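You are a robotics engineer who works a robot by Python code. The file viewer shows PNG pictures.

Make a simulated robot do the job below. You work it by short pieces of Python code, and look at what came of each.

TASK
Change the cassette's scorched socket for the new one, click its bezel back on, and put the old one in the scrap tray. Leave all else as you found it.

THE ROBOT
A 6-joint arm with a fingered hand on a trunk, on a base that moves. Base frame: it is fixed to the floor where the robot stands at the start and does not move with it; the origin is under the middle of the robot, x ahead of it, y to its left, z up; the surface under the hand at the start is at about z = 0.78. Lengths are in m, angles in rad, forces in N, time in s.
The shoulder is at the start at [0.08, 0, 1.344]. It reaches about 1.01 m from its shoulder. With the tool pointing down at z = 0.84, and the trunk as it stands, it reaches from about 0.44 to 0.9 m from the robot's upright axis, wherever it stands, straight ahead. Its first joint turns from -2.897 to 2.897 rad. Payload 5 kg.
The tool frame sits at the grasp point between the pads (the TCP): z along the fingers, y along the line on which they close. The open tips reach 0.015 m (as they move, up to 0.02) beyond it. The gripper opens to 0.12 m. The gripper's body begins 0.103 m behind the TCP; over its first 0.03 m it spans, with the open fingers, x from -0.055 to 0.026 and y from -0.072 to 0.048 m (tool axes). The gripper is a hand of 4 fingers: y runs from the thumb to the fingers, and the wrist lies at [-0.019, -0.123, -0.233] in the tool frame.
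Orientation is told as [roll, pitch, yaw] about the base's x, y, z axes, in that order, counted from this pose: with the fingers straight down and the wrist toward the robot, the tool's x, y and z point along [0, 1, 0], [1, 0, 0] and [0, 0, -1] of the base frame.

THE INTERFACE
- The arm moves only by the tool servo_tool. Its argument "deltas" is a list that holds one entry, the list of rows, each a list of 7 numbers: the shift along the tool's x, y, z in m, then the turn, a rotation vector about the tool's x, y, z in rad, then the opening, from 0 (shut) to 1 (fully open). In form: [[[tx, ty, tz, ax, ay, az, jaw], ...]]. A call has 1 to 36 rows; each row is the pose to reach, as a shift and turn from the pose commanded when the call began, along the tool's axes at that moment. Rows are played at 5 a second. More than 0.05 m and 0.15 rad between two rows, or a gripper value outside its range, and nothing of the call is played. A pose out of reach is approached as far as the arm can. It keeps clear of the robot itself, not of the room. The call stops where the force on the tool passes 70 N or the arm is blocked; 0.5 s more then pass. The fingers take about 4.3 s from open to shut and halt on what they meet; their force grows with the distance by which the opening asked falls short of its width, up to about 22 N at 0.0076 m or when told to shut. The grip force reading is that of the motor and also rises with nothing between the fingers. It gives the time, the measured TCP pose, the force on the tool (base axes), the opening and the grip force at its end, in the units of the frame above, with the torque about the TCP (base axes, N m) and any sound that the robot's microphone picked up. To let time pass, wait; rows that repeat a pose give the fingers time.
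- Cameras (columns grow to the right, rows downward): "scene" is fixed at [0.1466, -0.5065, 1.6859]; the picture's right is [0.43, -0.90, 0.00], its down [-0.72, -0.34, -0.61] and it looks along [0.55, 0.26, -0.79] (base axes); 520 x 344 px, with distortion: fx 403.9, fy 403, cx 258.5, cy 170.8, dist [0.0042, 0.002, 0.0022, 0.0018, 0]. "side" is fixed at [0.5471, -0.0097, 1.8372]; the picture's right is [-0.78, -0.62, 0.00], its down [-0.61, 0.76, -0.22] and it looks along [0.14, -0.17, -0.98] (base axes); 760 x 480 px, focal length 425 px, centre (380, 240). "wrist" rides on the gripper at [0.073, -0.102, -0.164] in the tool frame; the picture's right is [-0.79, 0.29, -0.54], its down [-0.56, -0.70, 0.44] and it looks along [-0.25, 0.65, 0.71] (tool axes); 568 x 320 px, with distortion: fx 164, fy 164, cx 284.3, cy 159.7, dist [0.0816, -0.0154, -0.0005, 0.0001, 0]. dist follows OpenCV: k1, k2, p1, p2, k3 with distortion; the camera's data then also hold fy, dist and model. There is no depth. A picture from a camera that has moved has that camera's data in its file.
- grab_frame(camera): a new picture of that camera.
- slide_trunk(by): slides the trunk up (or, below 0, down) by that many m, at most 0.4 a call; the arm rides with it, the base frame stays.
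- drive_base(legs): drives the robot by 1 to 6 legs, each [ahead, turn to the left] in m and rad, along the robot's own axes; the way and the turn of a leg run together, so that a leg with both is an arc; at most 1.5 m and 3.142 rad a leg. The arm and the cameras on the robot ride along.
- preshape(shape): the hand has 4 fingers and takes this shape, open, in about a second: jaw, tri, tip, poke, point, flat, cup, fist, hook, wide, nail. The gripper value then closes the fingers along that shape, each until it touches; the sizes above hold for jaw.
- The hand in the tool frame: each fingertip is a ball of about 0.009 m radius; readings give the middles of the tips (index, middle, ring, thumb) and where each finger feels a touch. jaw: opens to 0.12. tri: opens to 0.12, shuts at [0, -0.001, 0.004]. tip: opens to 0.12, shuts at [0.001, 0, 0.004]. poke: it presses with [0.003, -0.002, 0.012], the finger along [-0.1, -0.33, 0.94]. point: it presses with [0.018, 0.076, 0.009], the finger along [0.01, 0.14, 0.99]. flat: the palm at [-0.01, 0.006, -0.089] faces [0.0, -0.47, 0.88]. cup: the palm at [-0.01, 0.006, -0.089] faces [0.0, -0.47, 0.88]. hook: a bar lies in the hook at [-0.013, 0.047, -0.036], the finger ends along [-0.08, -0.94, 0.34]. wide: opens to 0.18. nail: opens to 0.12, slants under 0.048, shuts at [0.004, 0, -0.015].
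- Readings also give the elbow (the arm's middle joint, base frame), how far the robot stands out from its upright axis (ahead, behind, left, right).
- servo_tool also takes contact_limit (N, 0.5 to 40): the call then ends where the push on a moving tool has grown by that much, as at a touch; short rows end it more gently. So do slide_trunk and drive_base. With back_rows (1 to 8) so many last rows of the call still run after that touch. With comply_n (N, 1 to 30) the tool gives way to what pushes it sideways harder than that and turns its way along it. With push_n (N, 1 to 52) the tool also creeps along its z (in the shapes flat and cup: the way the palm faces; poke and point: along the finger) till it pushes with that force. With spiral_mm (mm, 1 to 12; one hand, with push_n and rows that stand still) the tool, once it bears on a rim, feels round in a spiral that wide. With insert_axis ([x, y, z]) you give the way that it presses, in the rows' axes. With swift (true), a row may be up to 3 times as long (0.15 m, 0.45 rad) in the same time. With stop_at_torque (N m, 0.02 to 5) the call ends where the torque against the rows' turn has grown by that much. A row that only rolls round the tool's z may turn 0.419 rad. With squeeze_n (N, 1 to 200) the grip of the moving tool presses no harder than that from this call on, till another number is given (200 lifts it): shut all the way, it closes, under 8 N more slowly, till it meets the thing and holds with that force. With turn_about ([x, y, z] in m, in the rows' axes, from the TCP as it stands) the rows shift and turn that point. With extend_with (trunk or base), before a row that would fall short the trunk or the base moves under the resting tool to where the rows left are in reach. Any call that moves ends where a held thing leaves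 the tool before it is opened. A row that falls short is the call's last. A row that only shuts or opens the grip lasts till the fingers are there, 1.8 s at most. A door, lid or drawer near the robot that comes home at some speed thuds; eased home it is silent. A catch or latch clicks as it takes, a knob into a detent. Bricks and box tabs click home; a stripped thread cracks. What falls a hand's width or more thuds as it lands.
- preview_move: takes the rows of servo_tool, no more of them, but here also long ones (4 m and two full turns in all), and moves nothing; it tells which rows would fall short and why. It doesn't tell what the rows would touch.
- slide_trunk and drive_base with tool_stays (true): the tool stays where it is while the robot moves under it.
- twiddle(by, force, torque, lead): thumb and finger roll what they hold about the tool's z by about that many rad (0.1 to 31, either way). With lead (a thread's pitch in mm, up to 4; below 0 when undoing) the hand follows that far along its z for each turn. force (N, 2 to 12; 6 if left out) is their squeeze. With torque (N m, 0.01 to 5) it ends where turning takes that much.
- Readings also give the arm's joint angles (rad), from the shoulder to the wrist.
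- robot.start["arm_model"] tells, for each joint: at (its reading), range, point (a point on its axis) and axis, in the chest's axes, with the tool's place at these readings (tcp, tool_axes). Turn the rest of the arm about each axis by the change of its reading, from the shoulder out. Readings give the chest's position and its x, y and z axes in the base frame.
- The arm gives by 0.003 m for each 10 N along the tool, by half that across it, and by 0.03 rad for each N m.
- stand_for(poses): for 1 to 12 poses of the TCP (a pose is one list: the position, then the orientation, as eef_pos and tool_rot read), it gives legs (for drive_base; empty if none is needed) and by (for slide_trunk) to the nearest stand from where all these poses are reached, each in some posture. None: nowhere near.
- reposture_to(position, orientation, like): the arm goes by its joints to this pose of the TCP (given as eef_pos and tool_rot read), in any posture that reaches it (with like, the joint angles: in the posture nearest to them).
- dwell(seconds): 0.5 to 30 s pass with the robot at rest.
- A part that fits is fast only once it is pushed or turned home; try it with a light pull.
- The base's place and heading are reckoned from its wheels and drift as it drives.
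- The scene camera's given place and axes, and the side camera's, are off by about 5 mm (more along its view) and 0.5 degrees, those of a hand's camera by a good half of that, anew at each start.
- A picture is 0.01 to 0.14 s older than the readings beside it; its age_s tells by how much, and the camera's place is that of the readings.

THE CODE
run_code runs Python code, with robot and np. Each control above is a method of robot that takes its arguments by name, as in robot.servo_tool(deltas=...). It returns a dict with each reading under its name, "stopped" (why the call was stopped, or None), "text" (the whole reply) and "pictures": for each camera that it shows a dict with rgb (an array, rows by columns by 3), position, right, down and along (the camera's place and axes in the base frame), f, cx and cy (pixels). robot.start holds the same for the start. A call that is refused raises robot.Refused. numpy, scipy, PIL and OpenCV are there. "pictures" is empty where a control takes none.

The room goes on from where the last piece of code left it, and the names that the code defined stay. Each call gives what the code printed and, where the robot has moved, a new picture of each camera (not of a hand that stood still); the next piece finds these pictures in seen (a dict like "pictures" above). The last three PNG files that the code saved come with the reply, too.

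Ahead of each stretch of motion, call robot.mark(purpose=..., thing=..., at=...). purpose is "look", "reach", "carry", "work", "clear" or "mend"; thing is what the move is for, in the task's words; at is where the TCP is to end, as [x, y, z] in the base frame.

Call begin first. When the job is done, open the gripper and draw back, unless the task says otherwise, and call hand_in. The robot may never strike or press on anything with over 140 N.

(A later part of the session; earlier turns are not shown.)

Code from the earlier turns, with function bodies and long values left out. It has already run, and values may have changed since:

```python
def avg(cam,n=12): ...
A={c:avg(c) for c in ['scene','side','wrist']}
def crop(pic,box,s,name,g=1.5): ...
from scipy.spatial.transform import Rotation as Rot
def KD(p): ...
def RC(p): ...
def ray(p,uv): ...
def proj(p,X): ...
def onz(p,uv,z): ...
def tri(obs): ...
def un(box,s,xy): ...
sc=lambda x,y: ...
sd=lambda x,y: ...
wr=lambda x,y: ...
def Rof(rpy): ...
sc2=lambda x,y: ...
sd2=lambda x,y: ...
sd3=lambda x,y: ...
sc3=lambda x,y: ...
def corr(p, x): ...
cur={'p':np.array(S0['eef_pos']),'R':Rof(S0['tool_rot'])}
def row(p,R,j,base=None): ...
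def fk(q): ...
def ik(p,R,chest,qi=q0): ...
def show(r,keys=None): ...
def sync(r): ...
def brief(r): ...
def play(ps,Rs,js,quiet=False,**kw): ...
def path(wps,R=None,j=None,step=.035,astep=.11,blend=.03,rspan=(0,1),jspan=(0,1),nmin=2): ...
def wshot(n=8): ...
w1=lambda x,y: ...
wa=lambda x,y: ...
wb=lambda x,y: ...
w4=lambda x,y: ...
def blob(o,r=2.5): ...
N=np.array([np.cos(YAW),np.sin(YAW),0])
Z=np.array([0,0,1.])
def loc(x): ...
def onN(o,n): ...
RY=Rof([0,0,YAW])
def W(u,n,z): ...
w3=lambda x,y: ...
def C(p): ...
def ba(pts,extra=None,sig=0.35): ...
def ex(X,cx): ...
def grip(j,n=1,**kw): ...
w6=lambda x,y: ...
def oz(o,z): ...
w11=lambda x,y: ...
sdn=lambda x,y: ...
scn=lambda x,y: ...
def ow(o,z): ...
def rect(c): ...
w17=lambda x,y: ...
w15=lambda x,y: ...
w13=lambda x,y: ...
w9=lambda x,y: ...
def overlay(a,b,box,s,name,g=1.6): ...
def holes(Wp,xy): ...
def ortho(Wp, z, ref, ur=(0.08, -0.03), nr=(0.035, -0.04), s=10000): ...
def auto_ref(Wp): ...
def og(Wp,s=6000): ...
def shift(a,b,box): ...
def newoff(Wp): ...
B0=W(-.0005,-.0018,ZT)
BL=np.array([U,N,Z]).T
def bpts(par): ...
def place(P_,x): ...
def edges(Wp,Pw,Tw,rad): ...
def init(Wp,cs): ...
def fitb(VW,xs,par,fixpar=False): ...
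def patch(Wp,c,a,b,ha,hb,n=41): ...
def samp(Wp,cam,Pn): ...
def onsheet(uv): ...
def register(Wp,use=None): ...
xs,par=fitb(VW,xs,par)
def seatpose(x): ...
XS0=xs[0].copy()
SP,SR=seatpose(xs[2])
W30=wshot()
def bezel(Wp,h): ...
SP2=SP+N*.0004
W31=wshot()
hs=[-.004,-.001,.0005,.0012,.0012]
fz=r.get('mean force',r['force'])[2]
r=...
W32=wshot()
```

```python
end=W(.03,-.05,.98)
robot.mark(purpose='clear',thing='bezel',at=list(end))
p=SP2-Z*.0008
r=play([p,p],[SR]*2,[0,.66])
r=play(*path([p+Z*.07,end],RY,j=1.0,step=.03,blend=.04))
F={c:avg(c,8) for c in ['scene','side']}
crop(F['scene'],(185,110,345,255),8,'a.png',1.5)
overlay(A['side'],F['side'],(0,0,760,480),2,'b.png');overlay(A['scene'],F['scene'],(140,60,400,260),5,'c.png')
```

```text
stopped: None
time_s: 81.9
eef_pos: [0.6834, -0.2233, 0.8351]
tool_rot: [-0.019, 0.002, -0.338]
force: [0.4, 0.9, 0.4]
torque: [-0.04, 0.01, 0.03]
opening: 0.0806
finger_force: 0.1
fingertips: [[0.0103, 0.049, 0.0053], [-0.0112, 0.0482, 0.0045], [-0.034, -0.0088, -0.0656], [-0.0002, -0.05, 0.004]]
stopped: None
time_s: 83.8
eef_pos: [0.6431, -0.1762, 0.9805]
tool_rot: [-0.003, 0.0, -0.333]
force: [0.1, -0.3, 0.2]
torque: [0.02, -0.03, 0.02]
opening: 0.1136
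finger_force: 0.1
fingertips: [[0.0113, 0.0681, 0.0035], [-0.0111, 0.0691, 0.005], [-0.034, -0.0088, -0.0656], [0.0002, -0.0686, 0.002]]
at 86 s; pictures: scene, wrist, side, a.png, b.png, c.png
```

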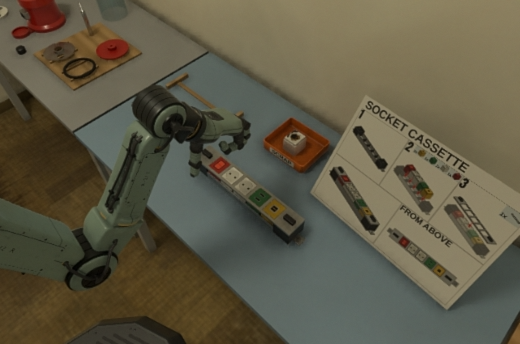

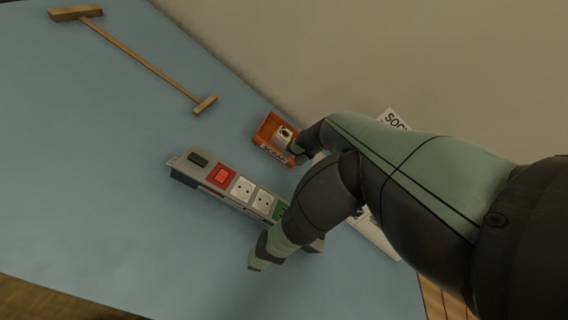

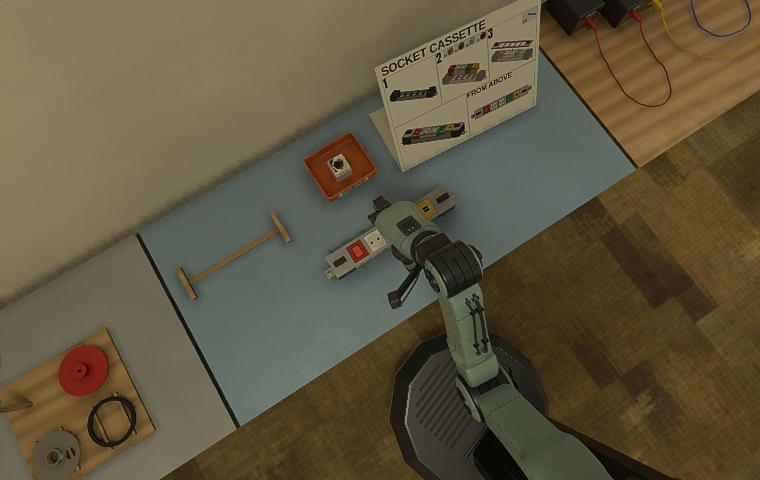

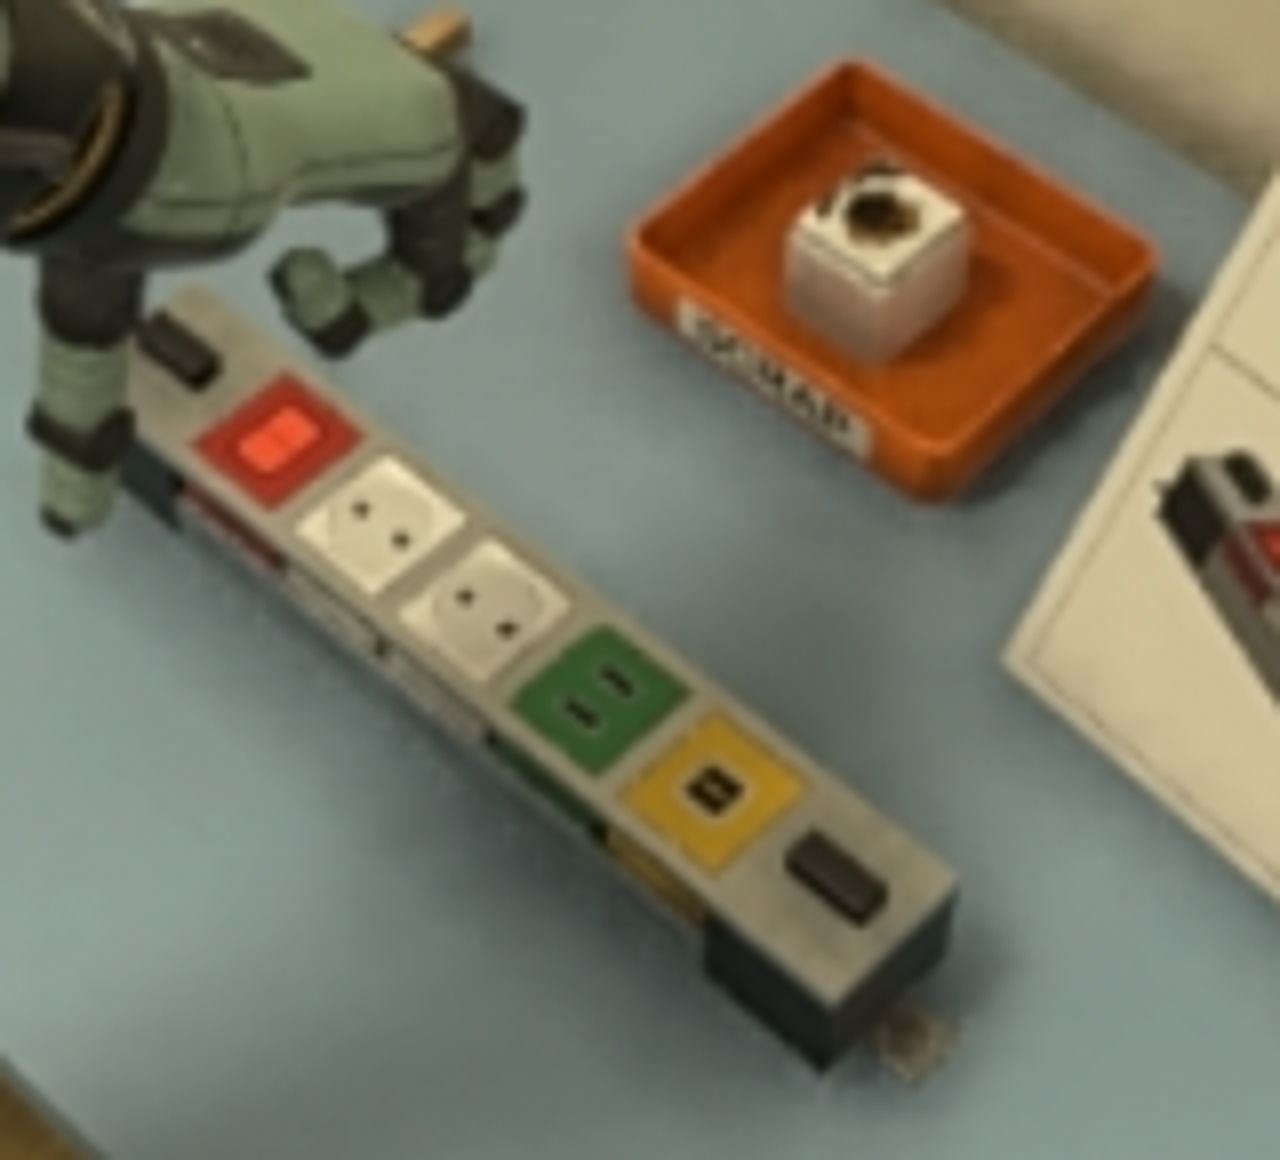

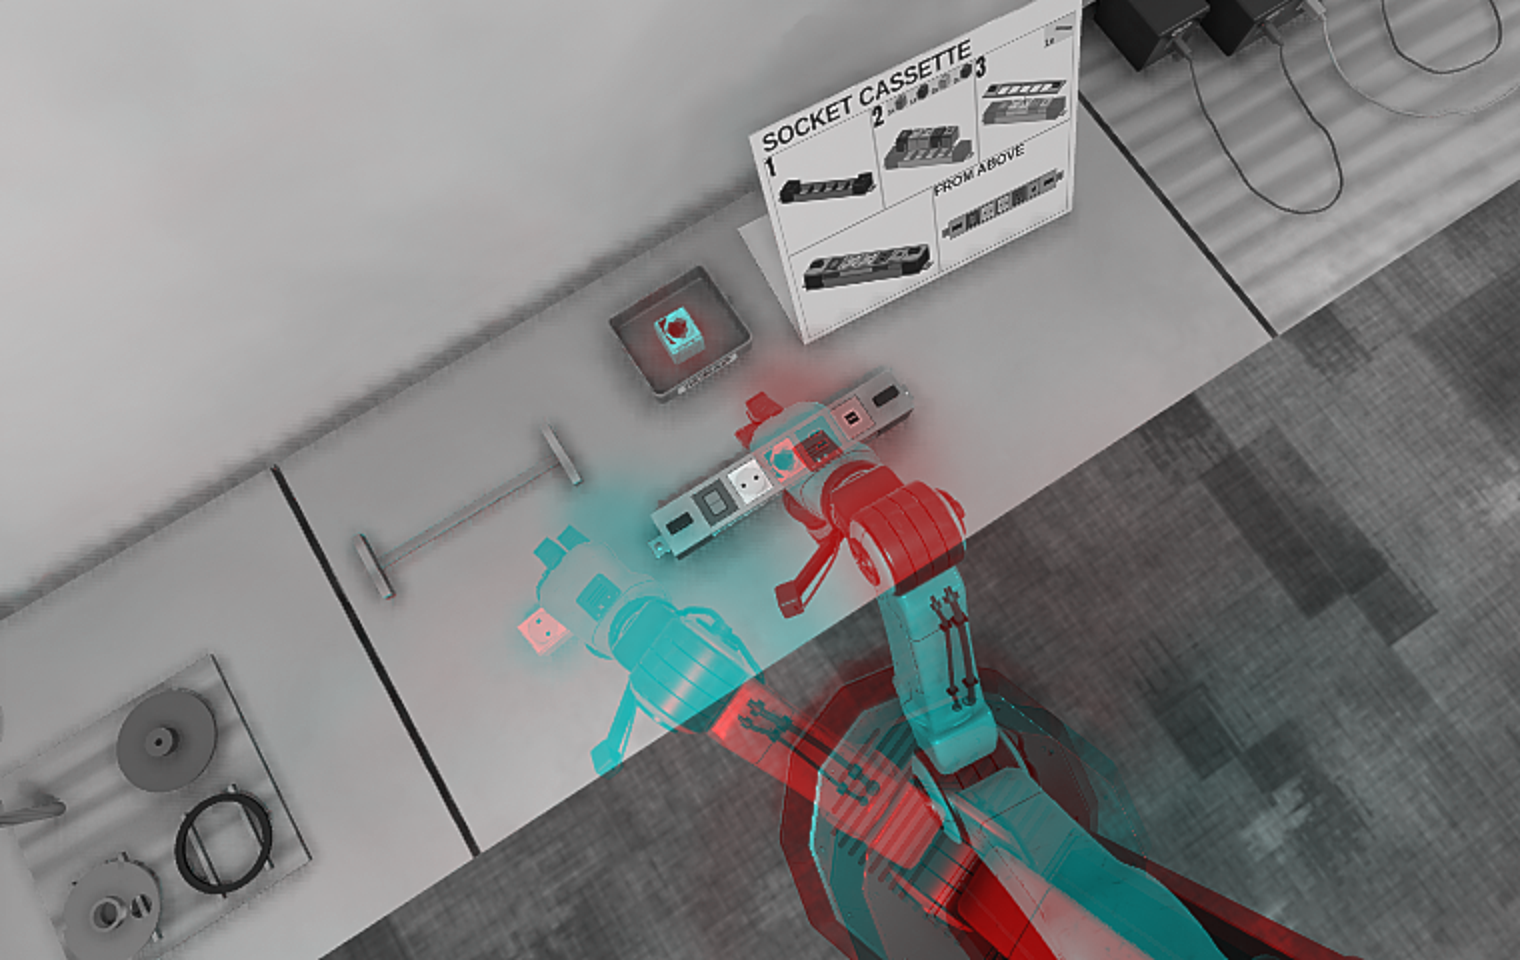

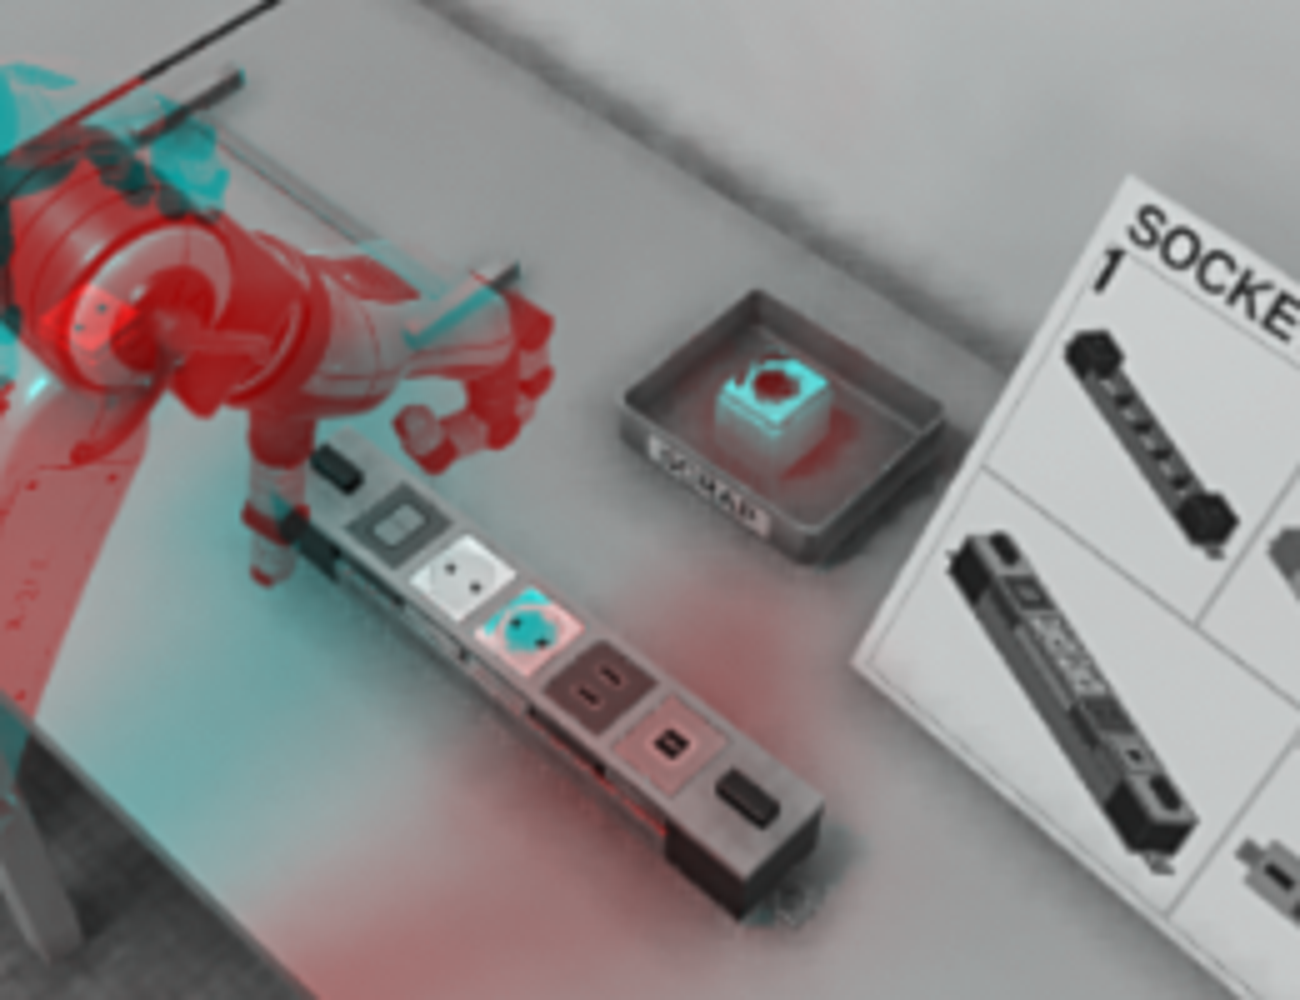

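Request:
hand_in()

```text
Handed in.
```

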